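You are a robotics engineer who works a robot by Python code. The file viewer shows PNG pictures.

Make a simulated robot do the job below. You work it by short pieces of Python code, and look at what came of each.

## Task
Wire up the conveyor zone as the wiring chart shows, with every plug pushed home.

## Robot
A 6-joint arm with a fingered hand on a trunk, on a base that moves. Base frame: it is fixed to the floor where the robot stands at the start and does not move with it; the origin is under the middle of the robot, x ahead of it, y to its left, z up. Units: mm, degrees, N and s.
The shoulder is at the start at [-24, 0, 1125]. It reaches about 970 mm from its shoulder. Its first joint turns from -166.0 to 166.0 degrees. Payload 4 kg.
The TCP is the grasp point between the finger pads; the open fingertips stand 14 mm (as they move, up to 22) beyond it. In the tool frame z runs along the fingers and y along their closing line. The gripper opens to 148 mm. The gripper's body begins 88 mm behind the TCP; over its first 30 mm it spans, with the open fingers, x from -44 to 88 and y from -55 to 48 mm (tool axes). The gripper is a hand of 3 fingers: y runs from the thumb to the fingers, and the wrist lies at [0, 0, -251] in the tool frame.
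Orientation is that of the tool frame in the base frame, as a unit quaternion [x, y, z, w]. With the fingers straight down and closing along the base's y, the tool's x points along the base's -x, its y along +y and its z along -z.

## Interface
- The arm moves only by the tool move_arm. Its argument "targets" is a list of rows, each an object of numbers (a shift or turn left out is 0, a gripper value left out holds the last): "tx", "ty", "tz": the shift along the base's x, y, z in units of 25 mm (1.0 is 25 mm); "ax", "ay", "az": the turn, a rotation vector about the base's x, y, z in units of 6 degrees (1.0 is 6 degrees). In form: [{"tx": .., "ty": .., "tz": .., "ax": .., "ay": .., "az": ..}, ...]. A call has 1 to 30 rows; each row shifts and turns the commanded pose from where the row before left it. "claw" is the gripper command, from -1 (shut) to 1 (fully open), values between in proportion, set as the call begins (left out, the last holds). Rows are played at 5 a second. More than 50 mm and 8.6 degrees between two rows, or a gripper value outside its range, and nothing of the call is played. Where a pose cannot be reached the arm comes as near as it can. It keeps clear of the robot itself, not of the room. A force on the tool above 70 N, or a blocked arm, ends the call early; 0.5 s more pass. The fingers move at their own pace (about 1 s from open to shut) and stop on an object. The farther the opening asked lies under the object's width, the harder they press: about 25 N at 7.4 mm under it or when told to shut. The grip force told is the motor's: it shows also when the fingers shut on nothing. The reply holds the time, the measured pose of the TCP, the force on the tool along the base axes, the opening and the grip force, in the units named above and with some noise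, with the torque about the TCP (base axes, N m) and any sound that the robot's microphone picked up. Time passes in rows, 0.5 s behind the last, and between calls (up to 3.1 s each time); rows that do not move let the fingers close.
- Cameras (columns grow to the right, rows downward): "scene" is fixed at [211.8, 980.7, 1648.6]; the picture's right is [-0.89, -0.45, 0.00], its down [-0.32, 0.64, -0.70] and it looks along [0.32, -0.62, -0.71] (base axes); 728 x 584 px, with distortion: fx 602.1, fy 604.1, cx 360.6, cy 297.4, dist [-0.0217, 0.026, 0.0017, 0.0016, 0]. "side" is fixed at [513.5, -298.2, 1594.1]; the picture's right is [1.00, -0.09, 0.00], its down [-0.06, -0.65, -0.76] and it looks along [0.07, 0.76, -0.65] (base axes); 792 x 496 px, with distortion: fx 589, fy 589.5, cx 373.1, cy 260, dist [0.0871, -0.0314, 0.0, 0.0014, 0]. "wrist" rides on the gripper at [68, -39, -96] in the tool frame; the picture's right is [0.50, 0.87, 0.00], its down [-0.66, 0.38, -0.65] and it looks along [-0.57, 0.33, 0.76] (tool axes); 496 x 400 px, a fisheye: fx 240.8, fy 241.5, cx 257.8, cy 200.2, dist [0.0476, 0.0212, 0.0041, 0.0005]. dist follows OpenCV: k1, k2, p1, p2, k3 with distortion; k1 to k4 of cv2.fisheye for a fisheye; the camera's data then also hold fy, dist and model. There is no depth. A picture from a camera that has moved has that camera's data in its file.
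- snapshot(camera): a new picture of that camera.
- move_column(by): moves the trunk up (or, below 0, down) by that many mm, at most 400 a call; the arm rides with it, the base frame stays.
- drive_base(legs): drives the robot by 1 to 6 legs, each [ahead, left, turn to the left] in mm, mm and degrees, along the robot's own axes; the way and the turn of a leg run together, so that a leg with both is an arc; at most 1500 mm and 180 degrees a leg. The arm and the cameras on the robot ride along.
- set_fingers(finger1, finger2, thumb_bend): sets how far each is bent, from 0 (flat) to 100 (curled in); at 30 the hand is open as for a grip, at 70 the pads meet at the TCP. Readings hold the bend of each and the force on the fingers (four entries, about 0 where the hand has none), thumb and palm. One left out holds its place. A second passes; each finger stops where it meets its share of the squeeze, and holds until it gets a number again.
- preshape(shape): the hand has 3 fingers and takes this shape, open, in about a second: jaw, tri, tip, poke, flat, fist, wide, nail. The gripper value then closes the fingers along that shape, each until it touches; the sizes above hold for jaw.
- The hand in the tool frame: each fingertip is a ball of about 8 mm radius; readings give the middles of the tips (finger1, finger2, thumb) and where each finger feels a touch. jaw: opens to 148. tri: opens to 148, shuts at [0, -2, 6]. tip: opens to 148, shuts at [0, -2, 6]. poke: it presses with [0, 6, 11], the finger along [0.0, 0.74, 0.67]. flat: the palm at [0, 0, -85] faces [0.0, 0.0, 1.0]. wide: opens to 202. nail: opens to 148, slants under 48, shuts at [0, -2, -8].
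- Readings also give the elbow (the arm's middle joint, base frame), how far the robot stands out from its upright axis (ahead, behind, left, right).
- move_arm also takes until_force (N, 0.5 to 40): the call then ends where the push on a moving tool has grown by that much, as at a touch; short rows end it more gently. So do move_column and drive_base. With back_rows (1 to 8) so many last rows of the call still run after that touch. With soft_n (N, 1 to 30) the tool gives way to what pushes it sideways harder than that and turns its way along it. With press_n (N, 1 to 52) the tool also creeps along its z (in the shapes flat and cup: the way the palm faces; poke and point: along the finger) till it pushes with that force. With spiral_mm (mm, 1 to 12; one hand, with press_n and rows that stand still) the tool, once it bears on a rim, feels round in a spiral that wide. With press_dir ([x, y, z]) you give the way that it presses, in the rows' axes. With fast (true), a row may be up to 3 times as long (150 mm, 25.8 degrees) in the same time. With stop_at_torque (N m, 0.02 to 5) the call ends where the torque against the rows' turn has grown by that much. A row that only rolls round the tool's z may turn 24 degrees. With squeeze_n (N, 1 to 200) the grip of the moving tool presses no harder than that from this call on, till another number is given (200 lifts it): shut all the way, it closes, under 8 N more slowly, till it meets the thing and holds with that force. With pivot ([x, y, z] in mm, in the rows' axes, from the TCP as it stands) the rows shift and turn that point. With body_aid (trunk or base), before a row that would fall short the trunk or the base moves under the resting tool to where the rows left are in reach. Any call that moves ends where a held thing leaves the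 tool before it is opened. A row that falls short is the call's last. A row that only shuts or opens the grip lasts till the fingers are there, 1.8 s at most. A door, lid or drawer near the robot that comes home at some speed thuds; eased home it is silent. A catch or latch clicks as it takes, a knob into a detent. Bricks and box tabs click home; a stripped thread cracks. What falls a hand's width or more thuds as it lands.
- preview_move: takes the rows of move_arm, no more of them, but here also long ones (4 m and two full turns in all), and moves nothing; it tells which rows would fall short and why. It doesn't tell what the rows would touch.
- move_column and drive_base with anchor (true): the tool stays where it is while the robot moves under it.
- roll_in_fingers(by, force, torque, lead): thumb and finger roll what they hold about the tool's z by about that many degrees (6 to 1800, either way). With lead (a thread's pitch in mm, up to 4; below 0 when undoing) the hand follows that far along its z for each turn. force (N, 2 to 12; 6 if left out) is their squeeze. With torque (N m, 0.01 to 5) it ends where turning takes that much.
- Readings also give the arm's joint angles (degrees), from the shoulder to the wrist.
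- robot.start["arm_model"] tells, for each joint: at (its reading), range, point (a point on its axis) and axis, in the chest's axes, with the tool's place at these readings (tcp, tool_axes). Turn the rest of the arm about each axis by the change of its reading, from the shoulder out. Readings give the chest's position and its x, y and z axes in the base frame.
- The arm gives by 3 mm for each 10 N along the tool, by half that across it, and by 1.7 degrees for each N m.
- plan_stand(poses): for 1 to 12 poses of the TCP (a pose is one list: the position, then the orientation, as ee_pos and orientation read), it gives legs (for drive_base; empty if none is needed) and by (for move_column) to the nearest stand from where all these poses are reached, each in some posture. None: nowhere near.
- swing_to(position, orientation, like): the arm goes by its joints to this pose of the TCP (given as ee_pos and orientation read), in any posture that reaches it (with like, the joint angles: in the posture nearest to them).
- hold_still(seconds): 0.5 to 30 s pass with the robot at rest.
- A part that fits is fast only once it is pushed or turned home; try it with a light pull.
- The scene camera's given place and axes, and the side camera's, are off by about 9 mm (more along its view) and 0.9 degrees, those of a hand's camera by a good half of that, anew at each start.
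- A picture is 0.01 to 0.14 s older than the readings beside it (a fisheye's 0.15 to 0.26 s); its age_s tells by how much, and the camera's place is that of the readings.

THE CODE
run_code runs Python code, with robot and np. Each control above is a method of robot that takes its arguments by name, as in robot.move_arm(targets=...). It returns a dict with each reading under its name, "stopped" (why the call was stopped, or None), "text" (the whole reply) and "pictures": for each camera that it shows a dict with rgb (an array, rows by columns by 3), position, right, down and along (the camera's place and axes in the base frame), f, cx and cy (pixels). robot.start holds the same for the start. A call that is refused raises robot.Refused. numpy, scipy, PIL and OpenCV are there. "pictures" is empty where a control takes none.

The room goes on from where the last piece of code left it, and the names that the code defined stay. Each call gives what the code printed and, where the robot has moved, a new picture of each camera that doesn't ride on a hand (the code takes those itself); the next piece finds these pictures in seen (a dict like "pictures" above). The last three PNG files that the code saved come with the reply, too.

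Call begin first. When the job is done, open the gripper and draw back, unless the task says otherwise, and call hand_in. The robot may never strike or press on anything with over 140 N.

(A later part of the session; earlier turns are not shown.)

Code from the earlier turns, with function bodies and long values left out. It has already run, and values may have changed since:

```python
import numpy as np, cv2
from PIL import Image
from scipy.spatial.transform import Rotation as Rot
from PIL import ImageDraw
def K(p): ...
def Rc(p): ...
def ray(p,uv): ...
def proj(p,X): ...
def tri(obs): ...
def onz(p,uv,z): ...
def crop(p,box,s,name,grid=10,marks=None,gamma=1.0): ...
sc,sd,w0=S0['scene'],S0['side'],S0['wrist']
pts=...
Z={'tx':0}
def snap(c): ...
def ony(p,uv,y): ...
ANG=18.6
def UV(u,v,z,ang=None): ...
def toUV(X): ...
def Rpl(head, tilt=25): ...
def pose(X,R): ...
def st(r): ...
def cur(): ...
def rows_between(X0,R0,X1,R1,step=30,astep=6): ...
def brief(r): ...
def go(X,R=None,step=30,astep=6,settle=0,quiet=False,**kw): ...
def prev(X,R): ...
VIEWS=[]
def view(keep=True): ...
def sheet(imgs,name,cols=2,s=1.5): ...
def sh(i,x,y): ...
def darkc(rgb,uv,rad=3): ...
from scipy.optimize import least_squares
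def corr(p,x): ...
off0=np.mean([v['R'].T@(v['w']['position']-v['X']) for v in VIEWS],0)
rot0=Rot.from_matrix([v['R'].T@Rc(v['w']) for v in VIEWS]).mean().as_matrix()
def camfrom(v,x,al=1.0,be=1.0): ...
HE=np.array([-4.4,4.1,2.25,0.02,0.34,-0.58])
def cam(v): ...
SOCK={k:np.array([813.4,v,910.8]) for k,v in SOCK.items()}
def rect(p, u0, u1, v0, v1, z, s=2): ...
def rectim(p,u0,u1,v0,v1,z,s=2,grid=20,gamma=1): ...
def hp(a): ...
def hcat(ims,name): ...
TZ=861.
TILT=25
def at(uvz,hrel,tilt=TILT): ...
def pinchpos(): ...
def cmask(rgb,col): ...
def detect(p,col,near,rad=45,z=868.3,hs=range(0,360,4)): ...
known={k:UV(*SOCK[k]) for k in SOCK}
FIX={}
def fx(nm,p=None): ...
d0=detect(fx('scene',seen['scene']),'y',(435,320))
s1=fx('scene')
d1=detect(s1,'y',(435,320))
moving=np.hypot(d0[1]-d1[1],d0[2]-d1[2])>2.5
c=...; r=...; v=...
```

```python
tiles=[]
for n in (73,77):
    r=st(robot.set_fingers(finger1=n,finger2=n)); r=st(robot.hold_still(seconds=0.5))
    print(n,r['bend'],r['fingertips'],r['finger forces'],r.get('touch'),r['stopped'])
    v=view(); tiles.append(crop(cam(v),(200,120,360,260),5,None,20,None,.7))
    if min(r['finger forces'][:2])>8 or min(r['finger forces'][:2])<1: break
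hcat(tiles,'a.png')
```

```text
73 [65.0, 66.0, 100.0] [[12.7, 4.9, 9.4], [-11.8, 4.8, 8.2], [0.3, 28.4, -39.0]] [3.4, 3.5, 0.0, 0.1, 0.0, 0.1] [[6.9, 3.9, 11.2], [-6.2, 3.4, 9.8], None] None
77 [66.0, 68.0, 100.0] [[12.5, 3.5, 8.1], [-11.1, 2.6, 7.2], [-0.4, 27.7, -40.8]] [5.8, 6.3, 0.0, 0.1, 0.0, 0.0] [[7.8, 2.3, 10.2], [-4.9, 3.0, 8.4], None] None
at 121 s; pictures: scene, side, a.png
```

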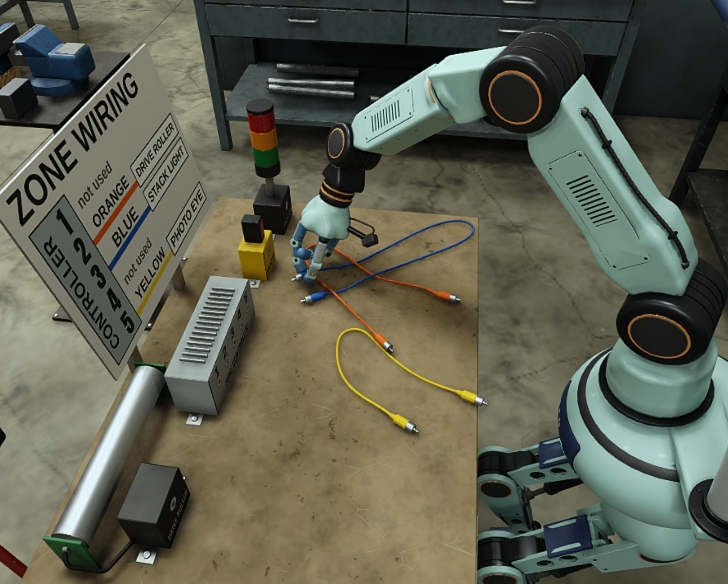

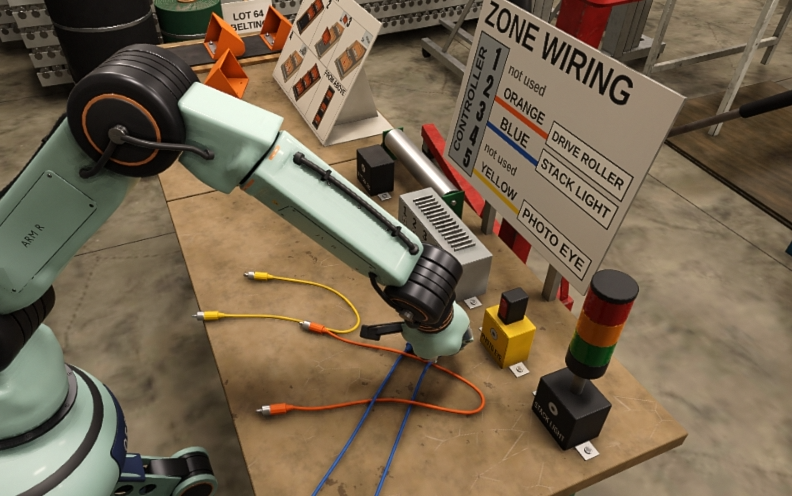

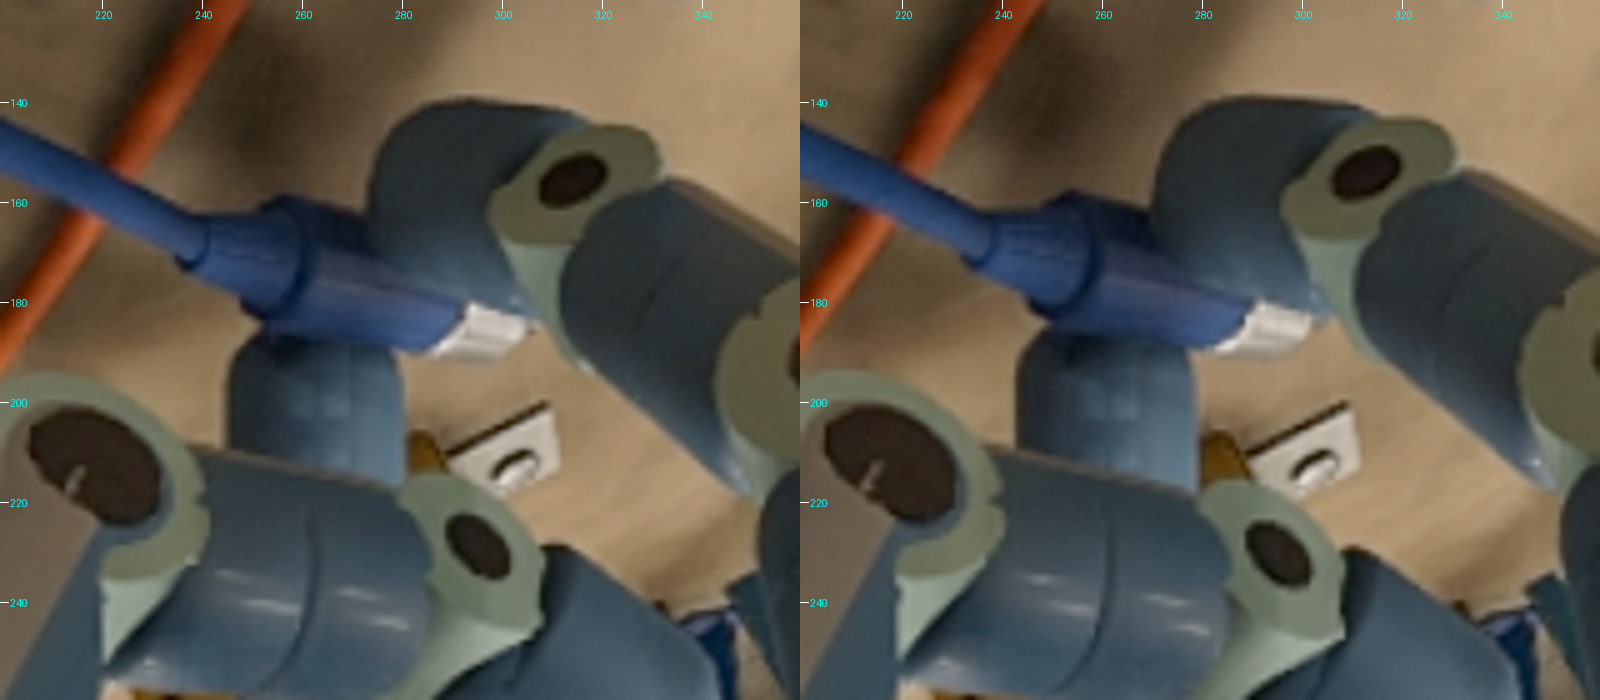

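```python
VB2=v
r=st(robot.move_arm(targets=[{'tz':-0.3}]*2))
r=st(robot.set_fingers(finger1=61,finger2=61))
r=st(robot.move_arm(targets=[{'tz':0.6},{'tz':1.2},{'tz':1.2}]))
d=detect(fx('scene'),'y',(430,295),35); print(d)
hh=min(d[3],156)
X,R=at((d[1],d[2],915),hh)
print(prev(X,R))
r=go(X+[0,0,20],R,step=48,astep=8)
r=go(X-[0,0,15],R,step=20)
v=view(); c=cam(v); d=detect(c,'y',(d[1],d[2]),30); print(d, pinchpos())
hcat([rectim(c,380,500,230,350,868,6,10),Image.fromarray(c['rgb'])],'b.png')
```

```text
(1.1582499742507935, np.int64(431), np.int64(292), 164)
every row is in reach
fingertips at the last pose, as now bent (base frame): [[312.0, 395.0, 917.0], [316.0, 436.0, 917.0], [318.0, 415.0, 965.0]]
t 127.8 uvz [441.72 287.63 938.  ] F [0.   0.32 0.4 ] J [-2.2, 1.5, 0.0, 127.3, 11.6, 63.8, -161.4] stop None []
t 128.6 uvz [439.41 287.99 902.  ] F [ 0.19 -0.06  0.6 ] J [-2.5, 6.1, 0.0, 129.0, 11.9, 58.2, -162.1] stop None []
(1.1791353225708008, np.int64(425), np.int64(294), 156) [429.79 291.87 900.3 ]
at 129 s; pictures: scene, side, b.png
```

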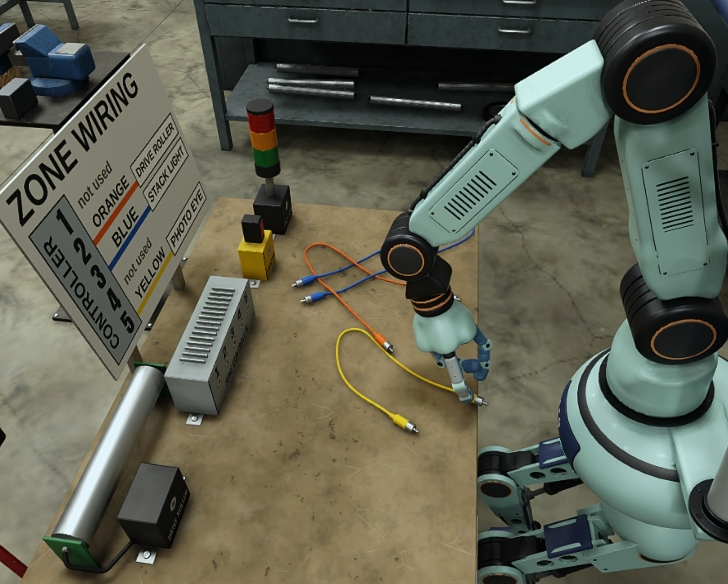

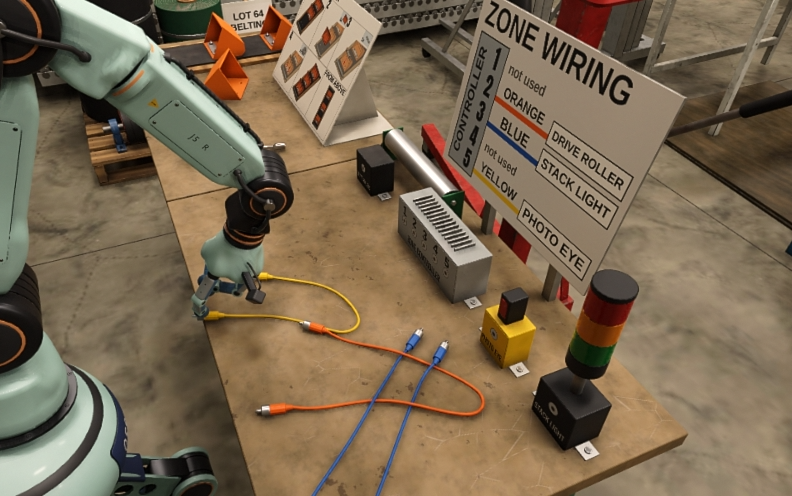

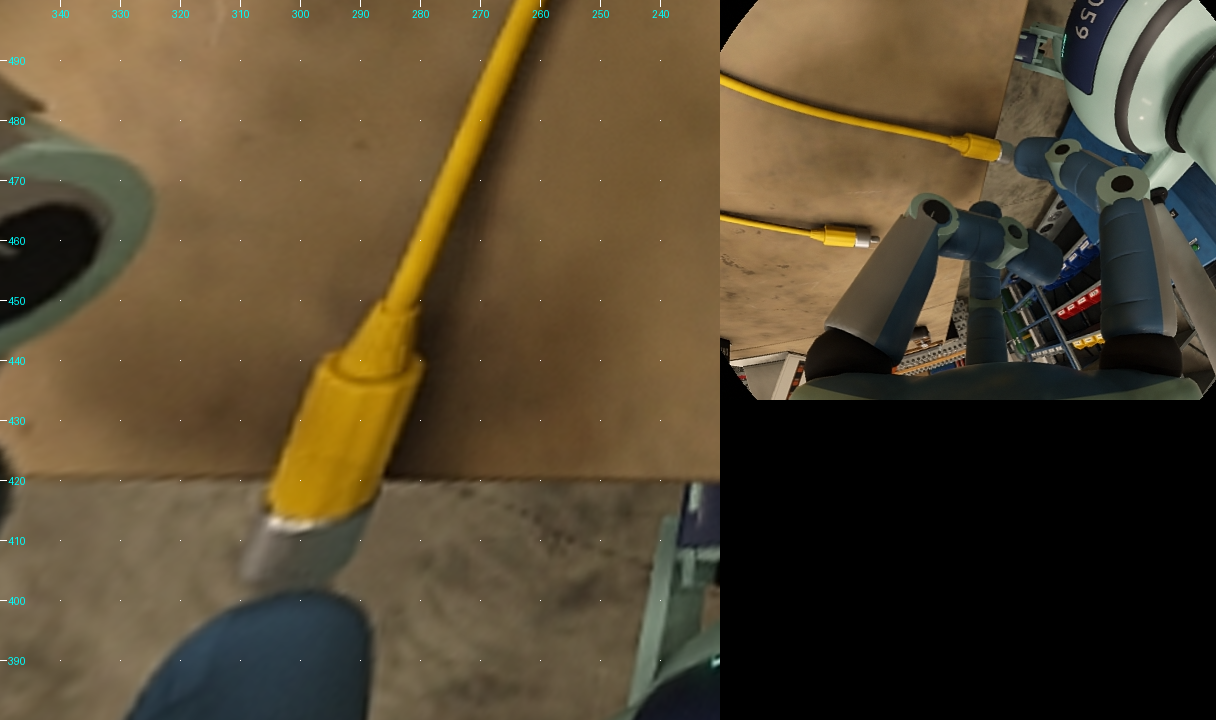

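```python
def fing(r): print('bend',r['bend'],'tips',r['fingertips'][:2],'ff',r['finger forces'][:3],'touch',r.get('touch'),'F',toUV(r.get('mean force',r['contact_force'])),r['stopped'])
def pinch_down(u,v,h,tilt=TILT,n=75):
    r=go(*at((u,v,877),h,tilt),step=10,quiet=True)
    X,R=cur()
    r=go(X+[0,0,-11],step=1.2,until_force=3,quiet=True); print('touch at',pinchpos())
    r=st(robot.set_fingers(finger1=n,finger2=n)); fing(r)
    r=st(robot.move_arm(targets=[{'tz':0.15}]*5)); fing(r)
    return r
d2=detect(cam(view()),'y',(429,292),20); print(d2)
if abs(d2[1]-d[1])<3 and abs(d2[2]-d[2])<3:
    r=pinch_down(429.5,292.3,158)
    if min(r['finger forces'][:2])>1.5:
        X,R=cur(); r=go(X+UV(70,0,15),step=15); fing(r)
    v=view(); hcat([crop(cam(v),(200,120,360,260),5,None,20,None,.7),Image.fromarray(v['w']['rgb'])],'a.png')
```

```text
(1.0865298509597778, np.int64(424), np.int64(295), 152)
t 133.0 uvz [441.14 286.88 870.8 ] F [-0.19 -0.25 -0.2 ] J [-2.7, 10.2, 0.0, 130.2, 12.3, 52.8, -165.0] stop stopped in row 9: the force on the tool changed by as much as was asked; the commanded pose now lies on the row's line, as far along as the tool got []
touch at [431.24 290.91 869.18]
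bend [68.0, 70.0, 100.0] tips [[12.8, 3.5, 4.4], [-11.0, 2.7, 2.5]] ff [10.8, 9.0, 0.1] touch [[9.2, 2.4, 6.5], [-7.1, 0.5, 4.7], None] F [-1.06  0.33  4.55] None
bend [69.0, 70.0, 100.0] tips [[12.7, 2.4, 3.9], [-11.9, 0.6, 2.7]] ff [7.4, 7.4, 0.0] touch [[6.8, 0.4, 4.9], [-5.4, 0.0, 5.6], None] F [-0.76  0.26 -0.2 ] None
t 137.0 uvz [510.91 288.19 904.4 ] F [0.   0.32 0.3 ] J [-2.4, 13.5, 0.0, 115.6, 10.8, 63.9, -162.6] stop None []
bend [69.0, 70.0, 100.0] tips [[12.7, 2.4, 3.9], [-11.2, 1.2, 2.8]] ff [7.4, 7.3, 0.1] touch [[6.9, 1.0, 4.8], [-6.3, 0.0, 5.0], None] F [0.   0.32 0.3 ] None
at 138 s; pictures: scene, side, a.png
```

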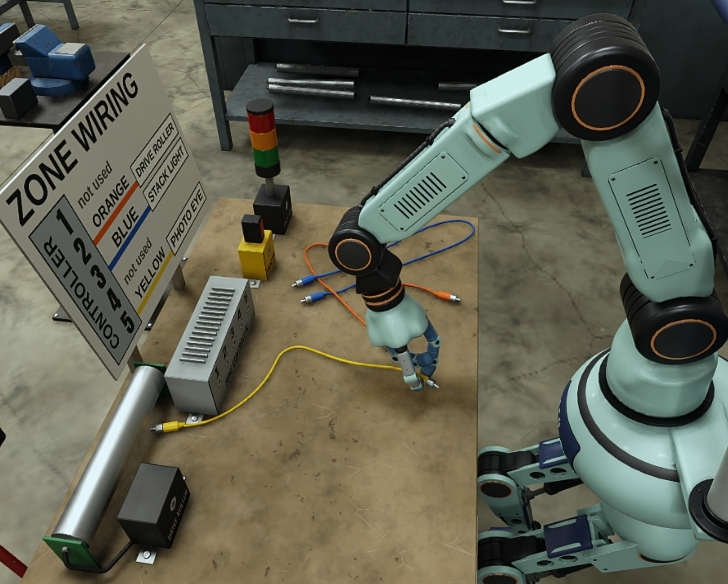

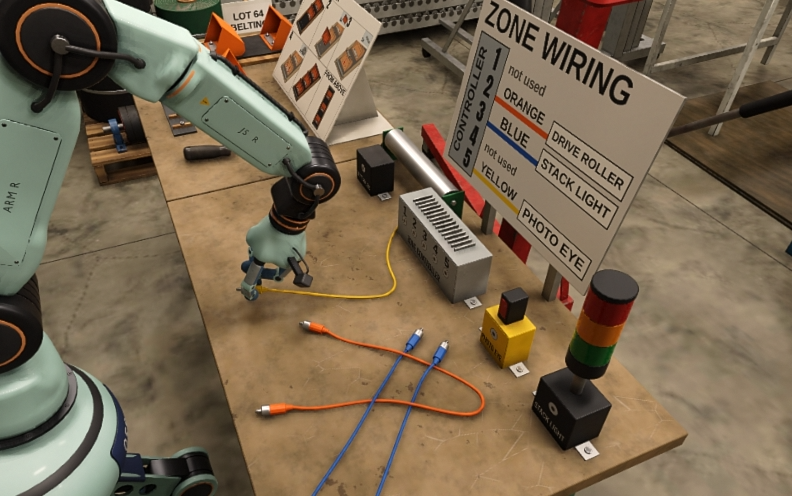

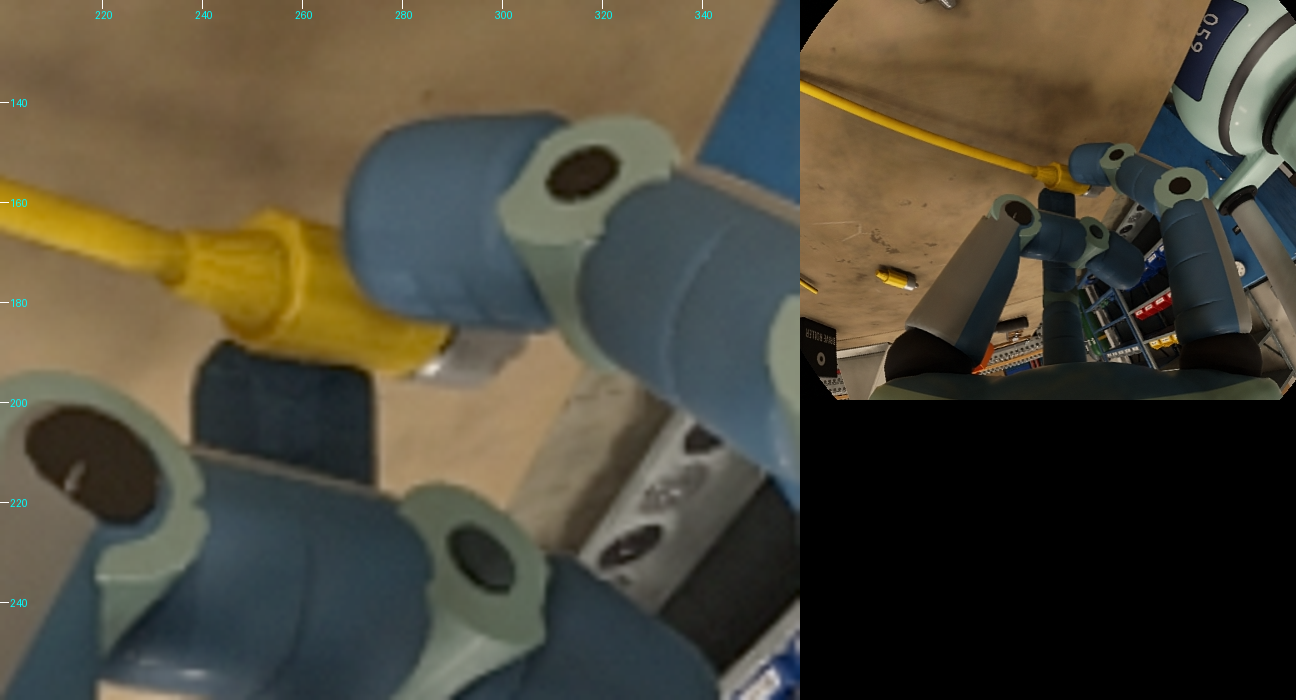

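```python
print(len(VIEWS))
from scipy.ndimage import map_coordinates
DIM=dict(R=7.2,fb=-11.,fs=11.,ff=22.,fr=-21.,r1=3.4,r2=5.2,fp=32.,rp=2.2)
def axis(h,p): 
    h,p=np.radians([h,p]); return np.array([np.cos(p)*np.cos(h),np.cos(p)*np.sin(h),np.sin(p)])
def contours(c,C,a,D=None):
    D=D or DIM
    w=c['position']-C; e1=w-a*(w@a); dist=np.linalg.norm(e1); e1/=dist; e2=np.cross(a,e1); behind=(w@a)<0
    def pt(f,r,ph): return C+a*f+r*(np.cos(ph)*e1+np.sin(ph)*e2)
    L=[]  # (name, point, nearby point along contour)
    ph0=np.arccos(D['R']/dist)
    for s in (1,-1):
        for t in np.linspace(0.06,0.94,12):
            f=D['fb']+t*(D['ff']-D['fb']); L.append(('sil%d'%s,pt(f,D['R'],s*ph0),pt(f+.2,D['R'],s*ph0)))
        for t in np.linspace(0.1,0.5,3):
            g=lambda t: pt(D['fr']+t*(D['fb']-D['fr']),D['r1']+t*(D['r2']-D['r1']),s*np.pi/2)
            L.append(('rel',g(t),g(t+.02)))
    for ph in np.radians(np.linspace(-70,70,9)):
        for nm,f in (('bs','fs'),('front','ff'),('rear','fb')): L.append((nm,pt(D[f],D['R'],ph),pt(D[f],D['R'],ph+.03)))
    for ph in np.radians(np.linspace(-60,60,5)): L.append(('end',pt(D['fr'],D['r1'],ph),pt(D['fr'],D['r1'],ph+.03)))
    for ph in np.radians([105,120,-105,-120]): L.append(('rear2',pt(D['fb'],D['R'],ph),pt(D['fb'],D['R'],ph+.03)))
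    nm=[l[0] for l in L]; A=proj(c,[l[1] for l in L]); B=proj(c,[l[2] for l in L]); T=B-A; T/=np.linalg.norm(T,axis=1)[:,None]
    return nm,A,np.c_[-T[:,1],T[:,0]]
def edges(c,A,N,rng):
    img=np.sqrt(c['rgb'].astype(float)); s=np.arange(-rng-1,rng+1.01,.25); out=[];mag=[]
    T=np.c_[N[:,1],-N[:,0]]
    for a,n,t in zip(A,N,T):
        pr=0
        for o in (-.7,0,.7):
            q=a+o*t+s[:,None]*n
            pr=pr+np.array([map_coordinates(img[...,k],[q[:,1],q[:,0]],order=1,mode='nearest') for k in range(3)])/3
        g=np.linalg.norm(pr[:,6:]-pr[:,:-6],axis=0); ss=s[3:-3]
        j=np.argmax(g*np.exp(-.5*(ss/(rng*1.0))**2)); 
        while 0<j<len(g)-1 and max(g[j-1],g[j+1])>g[j]: j+= 1 if g[j+1]>g[j-1] else -1
        out.append(a+ss[j]*n); mag.append(g[j] if 0<j<len(g)-1 else 0)
    return np.array(out),np.array(mag)
def overlay(c,C,a,s=8,E=None,box=None,gamma=.7,extra=None):
    nm,A,N=contours(c,C,a); tip=proj(c,C+a*DIM['fp'])
    if box is None:
        lo=np.floor(np.minimum(A.min(0),tip)).astype(int)-12; hi=np.ceil(np.maximum(A.max(0),tip)).astype(int)+12; box=(lo[0],lo[1],hi[0],hi[1])
    im=crop(c,box,s,None,10,[tip] if extra is None else [tip]+list(extra),gamma); d=ImageDraw.Draw(im)
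    for P_,col in ((A,'red'),(E,'cyan')):
        if P_ is None: continue
        for q in P_:
            x,y=(q[0]-box[0]+.5)*s,(q[1]-box[1]+.5)*s; d.ellipse([x-1.5,y-1.5,x+1.5,y+1.5],fill=col)
    return im
# free plugs: B1,B2 in views 15, 7, 4 ; Y2 hover
def mk(x): return UV(x[0],x[1],TZ+DIM['R']),axis(ANG+x[2],0)
sets=[(15,[743,65,40]),(15,[716,95.5,39]),(7,[743,65,40]),(7,[716,95.5,39]),(4,[743,65,40]),(4,[716,95.5,39])]
keys=['R','fs','ff','fr','r1','r2']
x=np.r_[[DIM[k] for k in keys],np.concatenate([s[1] for s in sets])].astype(float)
cams=[cam(VIEWS[s[0]]) for s in sets]
for rng in (3,2,1.5):
    Es=[]
    for j,c in enumerate(cams):
        nm,A,N=contours(c,*mk(x[6+3*j:9+3*j])); E,m=edges(c,A,N,rng); Es.append((E,N,(m>0.8)*np.array([.4 if n in('end','rear') else 1 for n in nm])))
    def f(x):
        for k,val in zip(keys,x): DIM[k]=val
        return np.concatenate([((contours(c,*mk(x[6+3*j:9+3*j]))[1]-Es[j][0])*Es[j][1]).sum(1)*Es[j][2] for j,c in enumerate(cams)])
    s=least_squares(f,x,loss='cauchy',f_scale=.5); x=s.x; f(x)
print(DIM, x[6:].reshape(-1,3), np.median(np.abs(s.fun)))
hcat([overlay(cams[j],*mk(x[6+3*j:9+3*j]),8,Es[j][0]) for j in (0,1)],'a.png')
```

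```text
24
{'R': np.float64(6.957781480803173), 'fb': -11.0, 'fs': np.float64(11.222610069044435), 'ff': np.float64(21.90450334213812), 'fr': np.float64(-22.09713035455071), 'r1': np.float64(2.7158352516908844), 'r2': np.float64(5.087905204628648), 'fp': 32.0, 'rp': 2.2} [[742.41  64.85  41.1 ]
 [715.89  96.    40.35]
 [741.53  64.21  40.89]
 [715.2   95.17  39.92]
 [742.66  65.7   41.1 ]
 [716.06  96.77  40.67]] 0.2292725326814266
at 138 s; pictures: a.png
```

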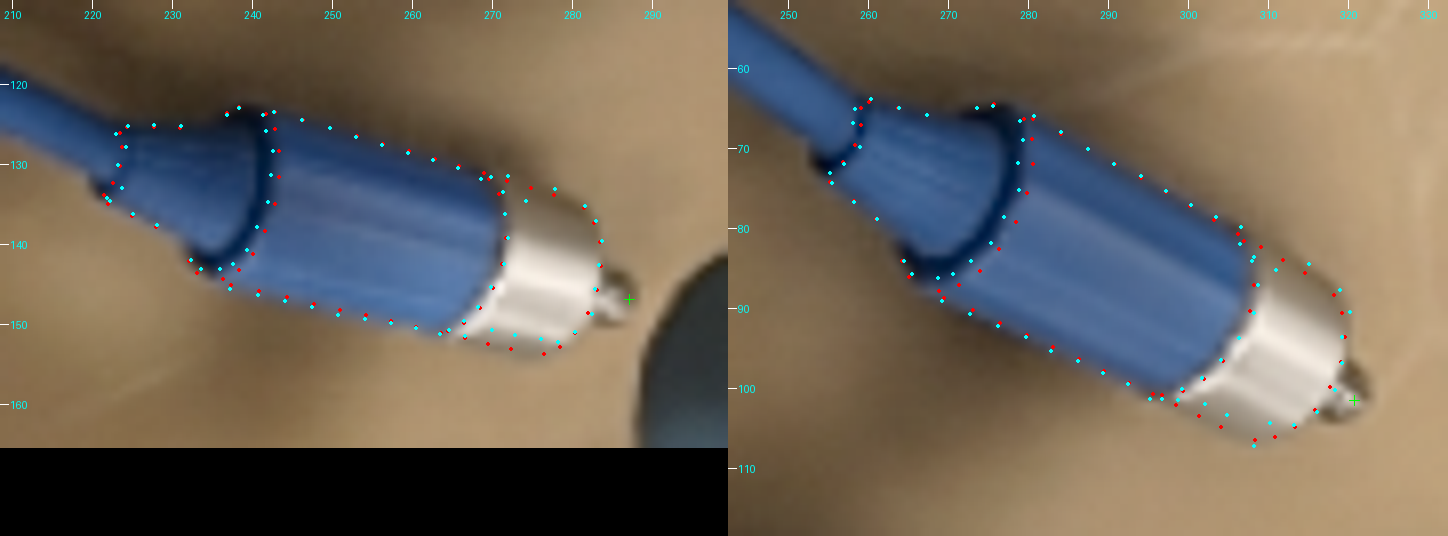

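```python
DIM.update(R=7.0,fb=-11.2,fs=11.2,ff=21.9,fr=-22.1,r1=2.8,r2=5.1)
def toolcam():
    # wrist camera in the tool frame
    q=dict(VIEWS[0]['w']); q['position']=off0.copy(); q['right'],q['down'],q['along']=rot0.T
    return corr(q,HE)
def inhand(v,x0=None,show='a.png',rngs=(4,3,2,1.5),skip=()):
    c=toolcam(); c['rgb']=v['w']['rgb']; r=v['r']; ft=np.array(r['fingertips']); tc=r.get('touch')
    mid=(np.array(tc[0])+np.array(tc[1]))/2 if tc and tc[0] and tc[1] else (ft[0]+ft[1])/2+[0,-1,2]
    R0=Rpl(0,TILT)   # tool -> level frame (f,l,h)
    def mk(x): return x[:3], R0.T@axis(x[3],x[4])
    x=np.r_[mid+[0,0,1.5],0,0] if x0 is None else np.array(x0,float)
    seg=np.array([ft[0]+t*np.array([16,10,-13.]) for t in np.linspace(0,1.3,8)])
    sp=proj(c,seg); sr=np.array([c['f']*8.6/np.linalg.norm(q-c['position']) for q in seg])
    for rng in rngs:
        nm,A,N=contours(c,*mk(x)); E,m=edges(c,A,N,rng)
        vis=np.array([np.all(np.linalg.norm(sp-a,axis=1)>sr+1) for a in A])
        W=(m>0.8)*vis*np.array([0 if n in skip else .5 if n in('end','rear') else 1 for n in nm])
        def f(x):
            C,a=mk(x); dd=(mid-C); dd=dd-a*(dd@a)
            return np.r_[((contours(c,C,a)[1]-E)*N).sum(1)*W, dd[0]/1.0, dd[1:]/2.5, x[3:]/25]
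        s=least_squares(f,x,loss='cauchy',f_scale=.7); x=s.x
    C,a=mk(x); print('C',C,'yaw,pitch',x[3:],'tip',C+a*DIM['fp'],'mid',mid,'res',np.median(np.abs(s.fun[:len(W)][W>0])),'n',(W>0).sum())
    im=overlay(c,C,a,9,E[W>0])
    if show: im.save(show)
    return dict(C=C,a=a,x=x,im=im)
v=view(); fing(v['r']); H=inhand(v)
hb=inhand(VB2,show='b.png')
X,R=cur(); sce=fx('scene',v['scene']); sde=fx('side',v['side'])
mk_=[X+R@(H['C']+H['a']*f) for f in (-22,-11,11,22,32)]
b=proj(sce,mk_[2]).astype(int); b2=proj(sde,mk_[2]).astype(int)
hcat([crop(sce,(b[0]-35,b[1]-35,b[0]+35,b[1]+35),10,None,10,proj(sce,mk_)),crop(sde,(b2[0]-35,b2[1]-35,b2[0]+35,b2[1]+35),10,None,10,proj(sde,mk_))],'c.png')
```

```text
bend [69.0, 70.0, 100.0] tips [[12.7, 2.4, 3.9], [-11.2, 1.2, 2.8]] ff [7.4, 7.3, 0.0] touch [[6.9, 1.1, 5.1], [-5.5, 0.2, 5.1], None] F [ 0.02 -0.09 -0.52] None
C [0.61 1.19 5.83] yaw,pitch [-1.79 -1.03] tip [-0.39 29.93 19.86] mid [0.7  0.65 5.1 ] res 0.282541391020539 n 44
C [0.79 0.93 9.94] yaw,pitch [-0.39 -1.87] tip [ 0.57 29.47 24.4 ] mid [1.5  2.1  8.15] res 0.3588561478631404 n 44
at 142 s; pictures: scene, side, a.png, b.png, c.png
```

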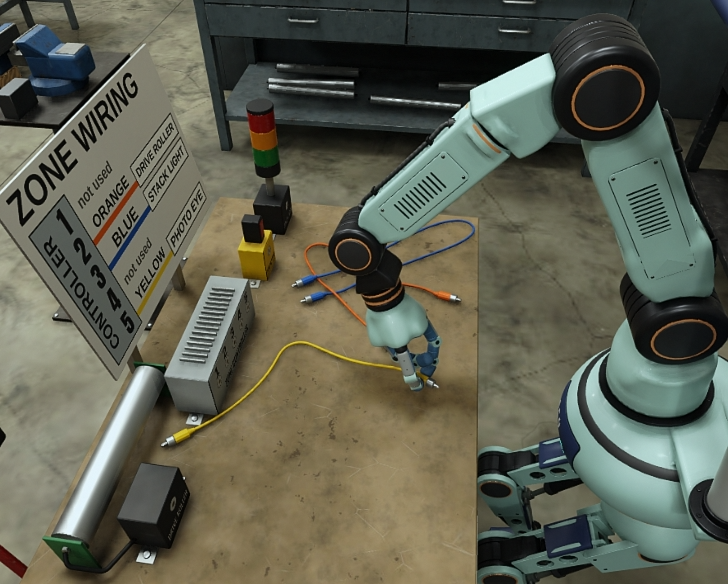

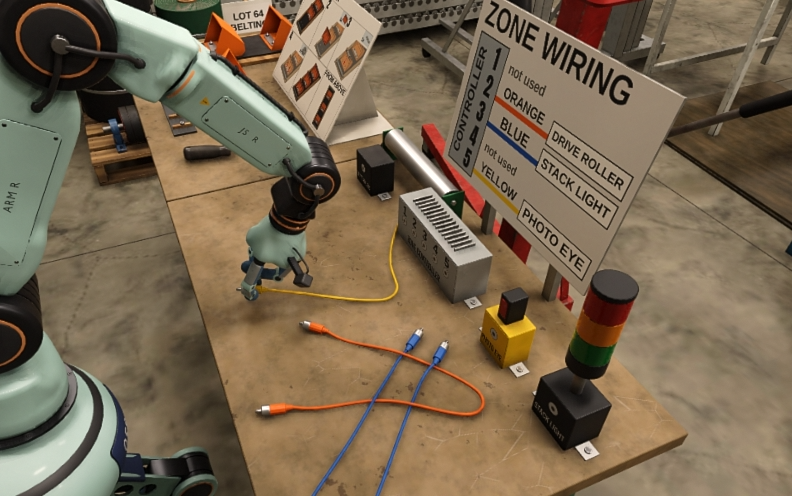

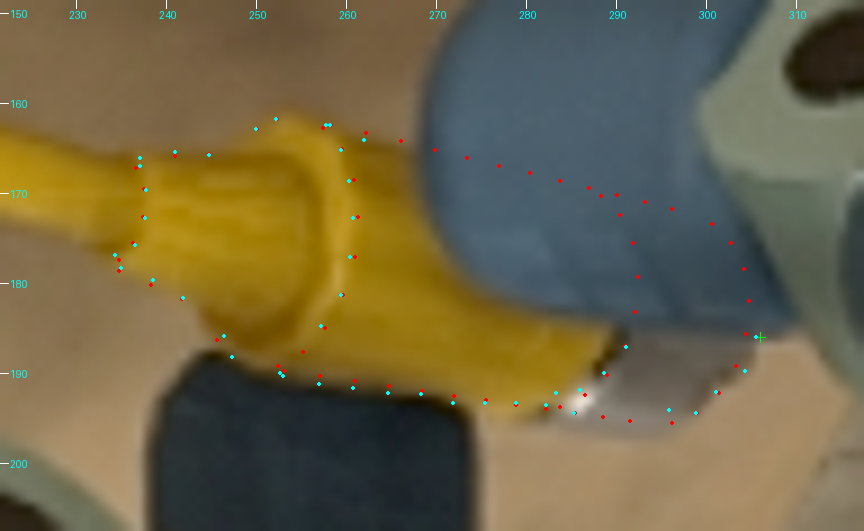

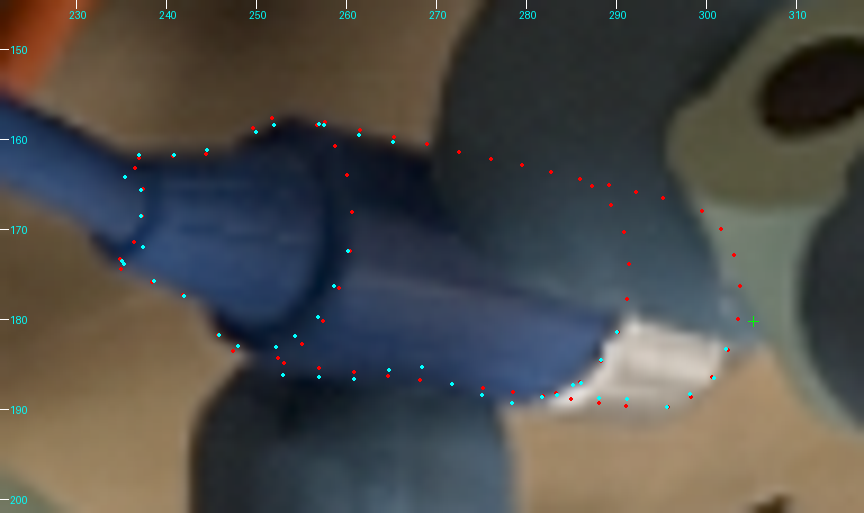

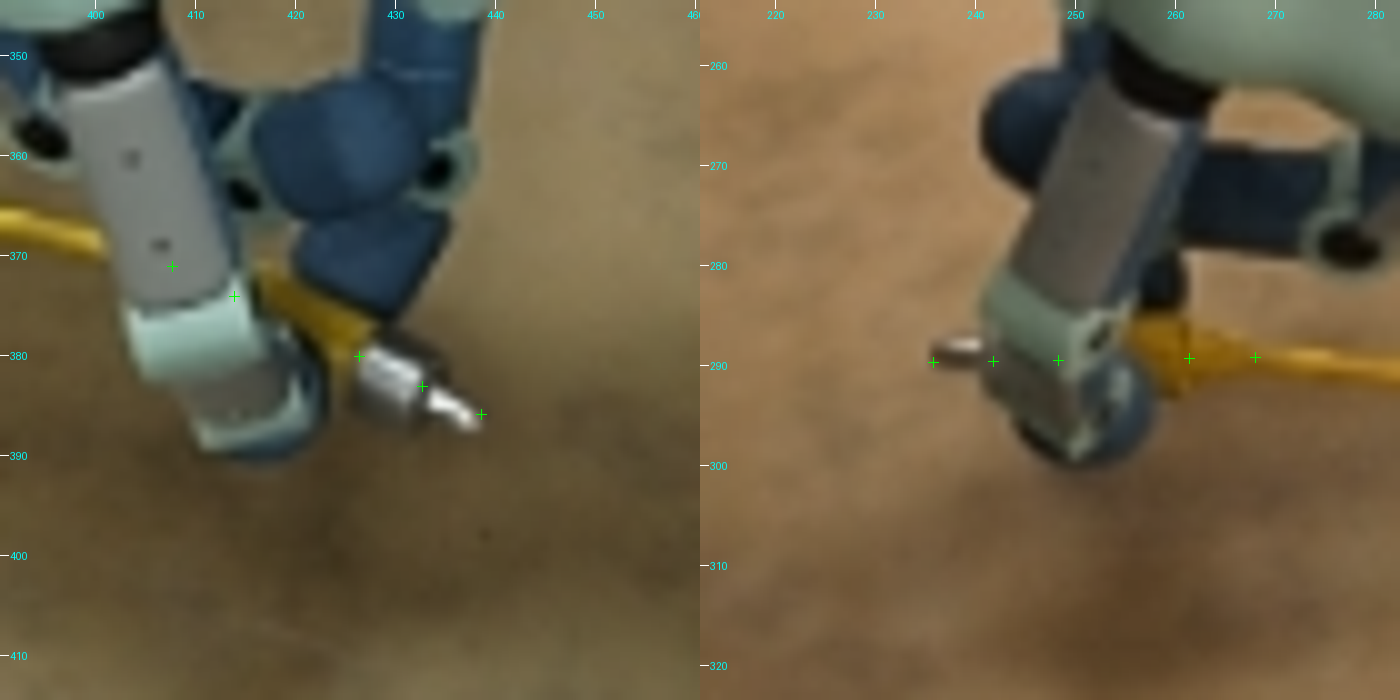

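```python
ims=[]
for p_,h in [((600,320,1020),140),((620,320,1030),70),((660,290,1020),0)]:
    r=go(*at(p_,h),step=20,astep=6); fing(r)
    ims.append(Image.fromarray(snap('scene')['rgb']).crop((100,150,560,584)))
    if r['stopped']: break
hcat(ims,'a.png')
```

```text
t 144.2 uvz [ 608.69  312.89 1022.4 ] F [0.7 0.5 0.1] J [-1.8, 14.7, 0.0, 90.8, 16.0, 83.6, -142.8] stop None []
bend [69.0, 70.0, 100.0] tips [[12.7, 2.4, 3.9], [-11.2, 1.2, 2.8]] ff [7.4, 7.3, 0.0] touch [[6.9, 1.2, 4.8], [-6.5, 0.0, 5.6], None] F [0.7 0.5 0.1] None
t 147.0 uvz [ 615.52  311.55 1031.1 ] F [-0.16 -0.79 -0.3 ] J [3.1, -1.4, 0.0, 112.7, 30.6, 54.7, -90.7] stop None []
bend [69.0, 70.0, 100.0] tips [[12.7, 2.4, 3.9], [-11.2, 1.2, 2.8]] ff [7.3, 7.2, 0.0] touch [[7.1, 1.0, 5.5], [-5.9, 0.4, 5.3], None] F [-0.16 -0.79 -0.3 ] None
t 149.8 uvz [ 650.14  288.39 1022.3 ] F [ 0.35 -0.85  0.3 ] J [-10.2, -5.1, 0.0, 119.1, -11.8, 31.4, 18.2] stop None []
bend [69.0, 70.0, 100.0] tips [[12.7, 2.4, 3.9], [-11.2, 1.2, 2.8]] ff [7.2, 7.2, 0.0] touch [[7.4, 1.6, 4.6], [-6.4, 1.2, 5.5], None] F [ 0.35 -0.85  0.3 ] None
at 150 s; pictures: scene, side, a.png
```

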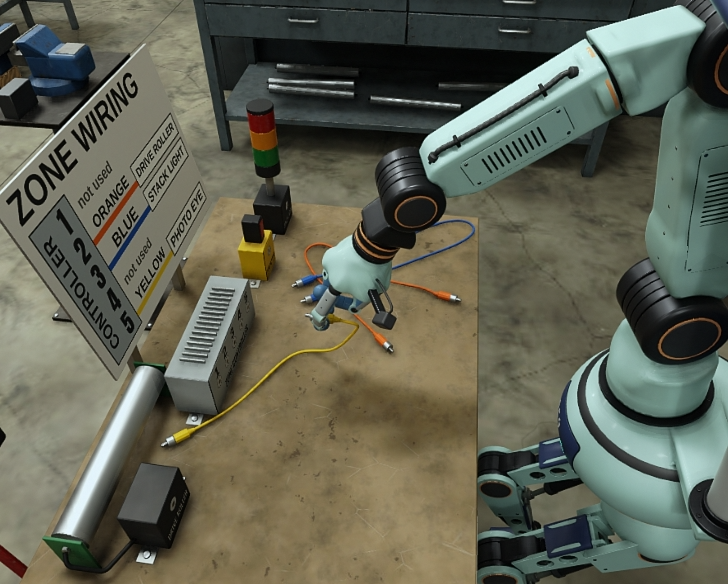

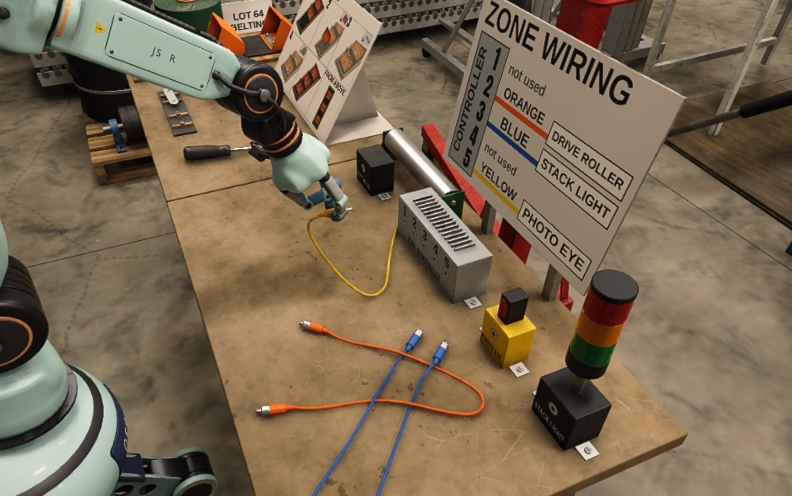

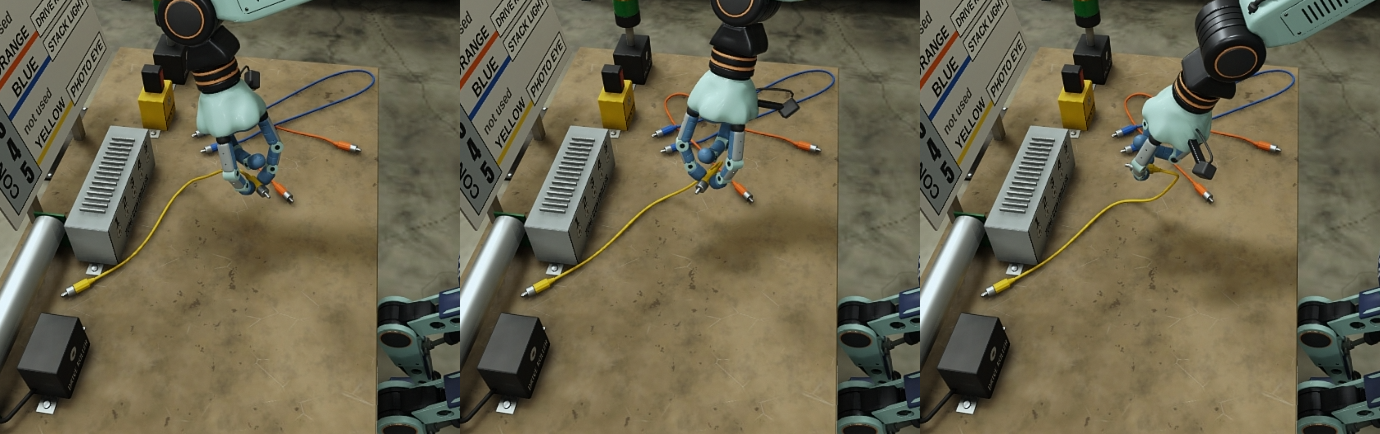

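```python
UD=UV(1,0,0)
def plugpose(H,tip_uvz):
    R=Rpl(ANG,TILT); a=R@H['a']; ax=np.cross(a,UD); R=Rot.from_rotvec(ax/np.linalg.norm(ax)*np.arcsin(np.linalg.norm(ax))).as_matrix()@R
    return UV(*tip_uvz)-R@(H['C']+H['a']*DIM['fp']),R
def tipnow(H):
    X,R=cur(); return toUV(X+R@(H['C']+H['a']*DIM['fp'])),toUV(R@H['a'])
def sockview(v,H,k,name='b.png'):
    c=toolcam(); c['rgb']=v['w']['rgb']; X,R=v['X'],v['R']
    ms={kk:proj(c,R.T@(UV(*SOCK[kk])-X)) for kk in SOCK}
    ring=[proj(c,R.T@(UV(*(SOCK[k]+9*np.array([0,np.cos(t),np.sin(t)])))-X)) for t in np.linspace(0,2*np.pi,9)[:-1]]
    im=overlay(c,H['C'],H['a'],6,None,(220,90,400,240),.6,list(ms.values())+ring)
    sce=fx('scene',v['scene']); sde=fx('side',v['side']); mk_=[X+R@(H['C']+H['a']*f) for f in (22,32)]+[UV(*SOCK[k])]
    b=proj(sce,mk_[2]).astype(int); b2=proj(sde,mk_[2]).astype(int)
    i2=Image.new('RGB',(450,900)); i2.paste(crop(sce,(b[0]-15,b[1]-25,b[0]+35,b[1]+25),9,None,0,proj(sce,mk_),.7),(0,0)); i2.paste(crop(sde,(b2[0]-35,b2[1]-25,b2[0]+15,b2[1]+25),9,None,0,proj(sde,mk_),.7),(0,450))
    hcat([im,i2],name); return ms
r=go(*plugpose(H,SOCK['s5']+[-50,0,30]),step=20); fing(r)
v=view(); H=inhand(v,H['x'])
r=go(*plugpose(H,SOCK['s5']+[-15,0,0]),step=10); fing(r)
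v=view(); H=inhand(v,H['x']); print(tipnow(H)); ms=sockview(v,H,'s5')
```

```text
t 151.9 uvz [727.13 185.14 944.8 ] F [ 0.92  0.85 -0.9 ] J [6.8, 11.1, 0.0, 111.5, 13.8, 21.9, -20.7] stop None []
bend [69.0, 70.0, 100.0] tips [[12.7, 2.4, 3.9], [-11.2, 1.2, 2.8]] ff [7.2, 7.0, 0.0] touch [[6.2, 1.2, 5.4], [-5.8, 0.2, 5.1], None] F [ 0.92  0.85 -0.9 ] None
C [-1.09  1.2   8.39] yaw,pitch [-3.26 -0.28] tip [-2.91 30.09 22.03] mid [0.65 0.6  5.25] res 0.32505672382866524 n 49
t 154.6 uvz [762.4  186.47 918.5 ] F [ 0.76  0.38 -0.8 ] J [6.2, 18.0, 0.0, 105.0, 13.4, 22.1, -20.7] stop None []
bend [69.0, 70.0, 100.0] tips [[12.7, 2.4, 3.9], [-11.2, 1.2, 2.8]] ff [7.2, 7.1, 0.0] touch [[7.1, 1.3, 5.4], [-6.4, 0.3, 5.1], None] F [ 0.76  0.38 -0.8 ] None
C [-1.26  1.07  8.33] yaw,pitch [-3.66  0.38] tip [-3.3  30.1  21.63] mid [0.25 0.45 5.05] res 0.27800597758860723 n 48
(array([798.62, 185.09, 911.34]), array([ 1.  , -0.01,  0.01]))
at 155 s; pictures: scene, side, a.png, b.png
```

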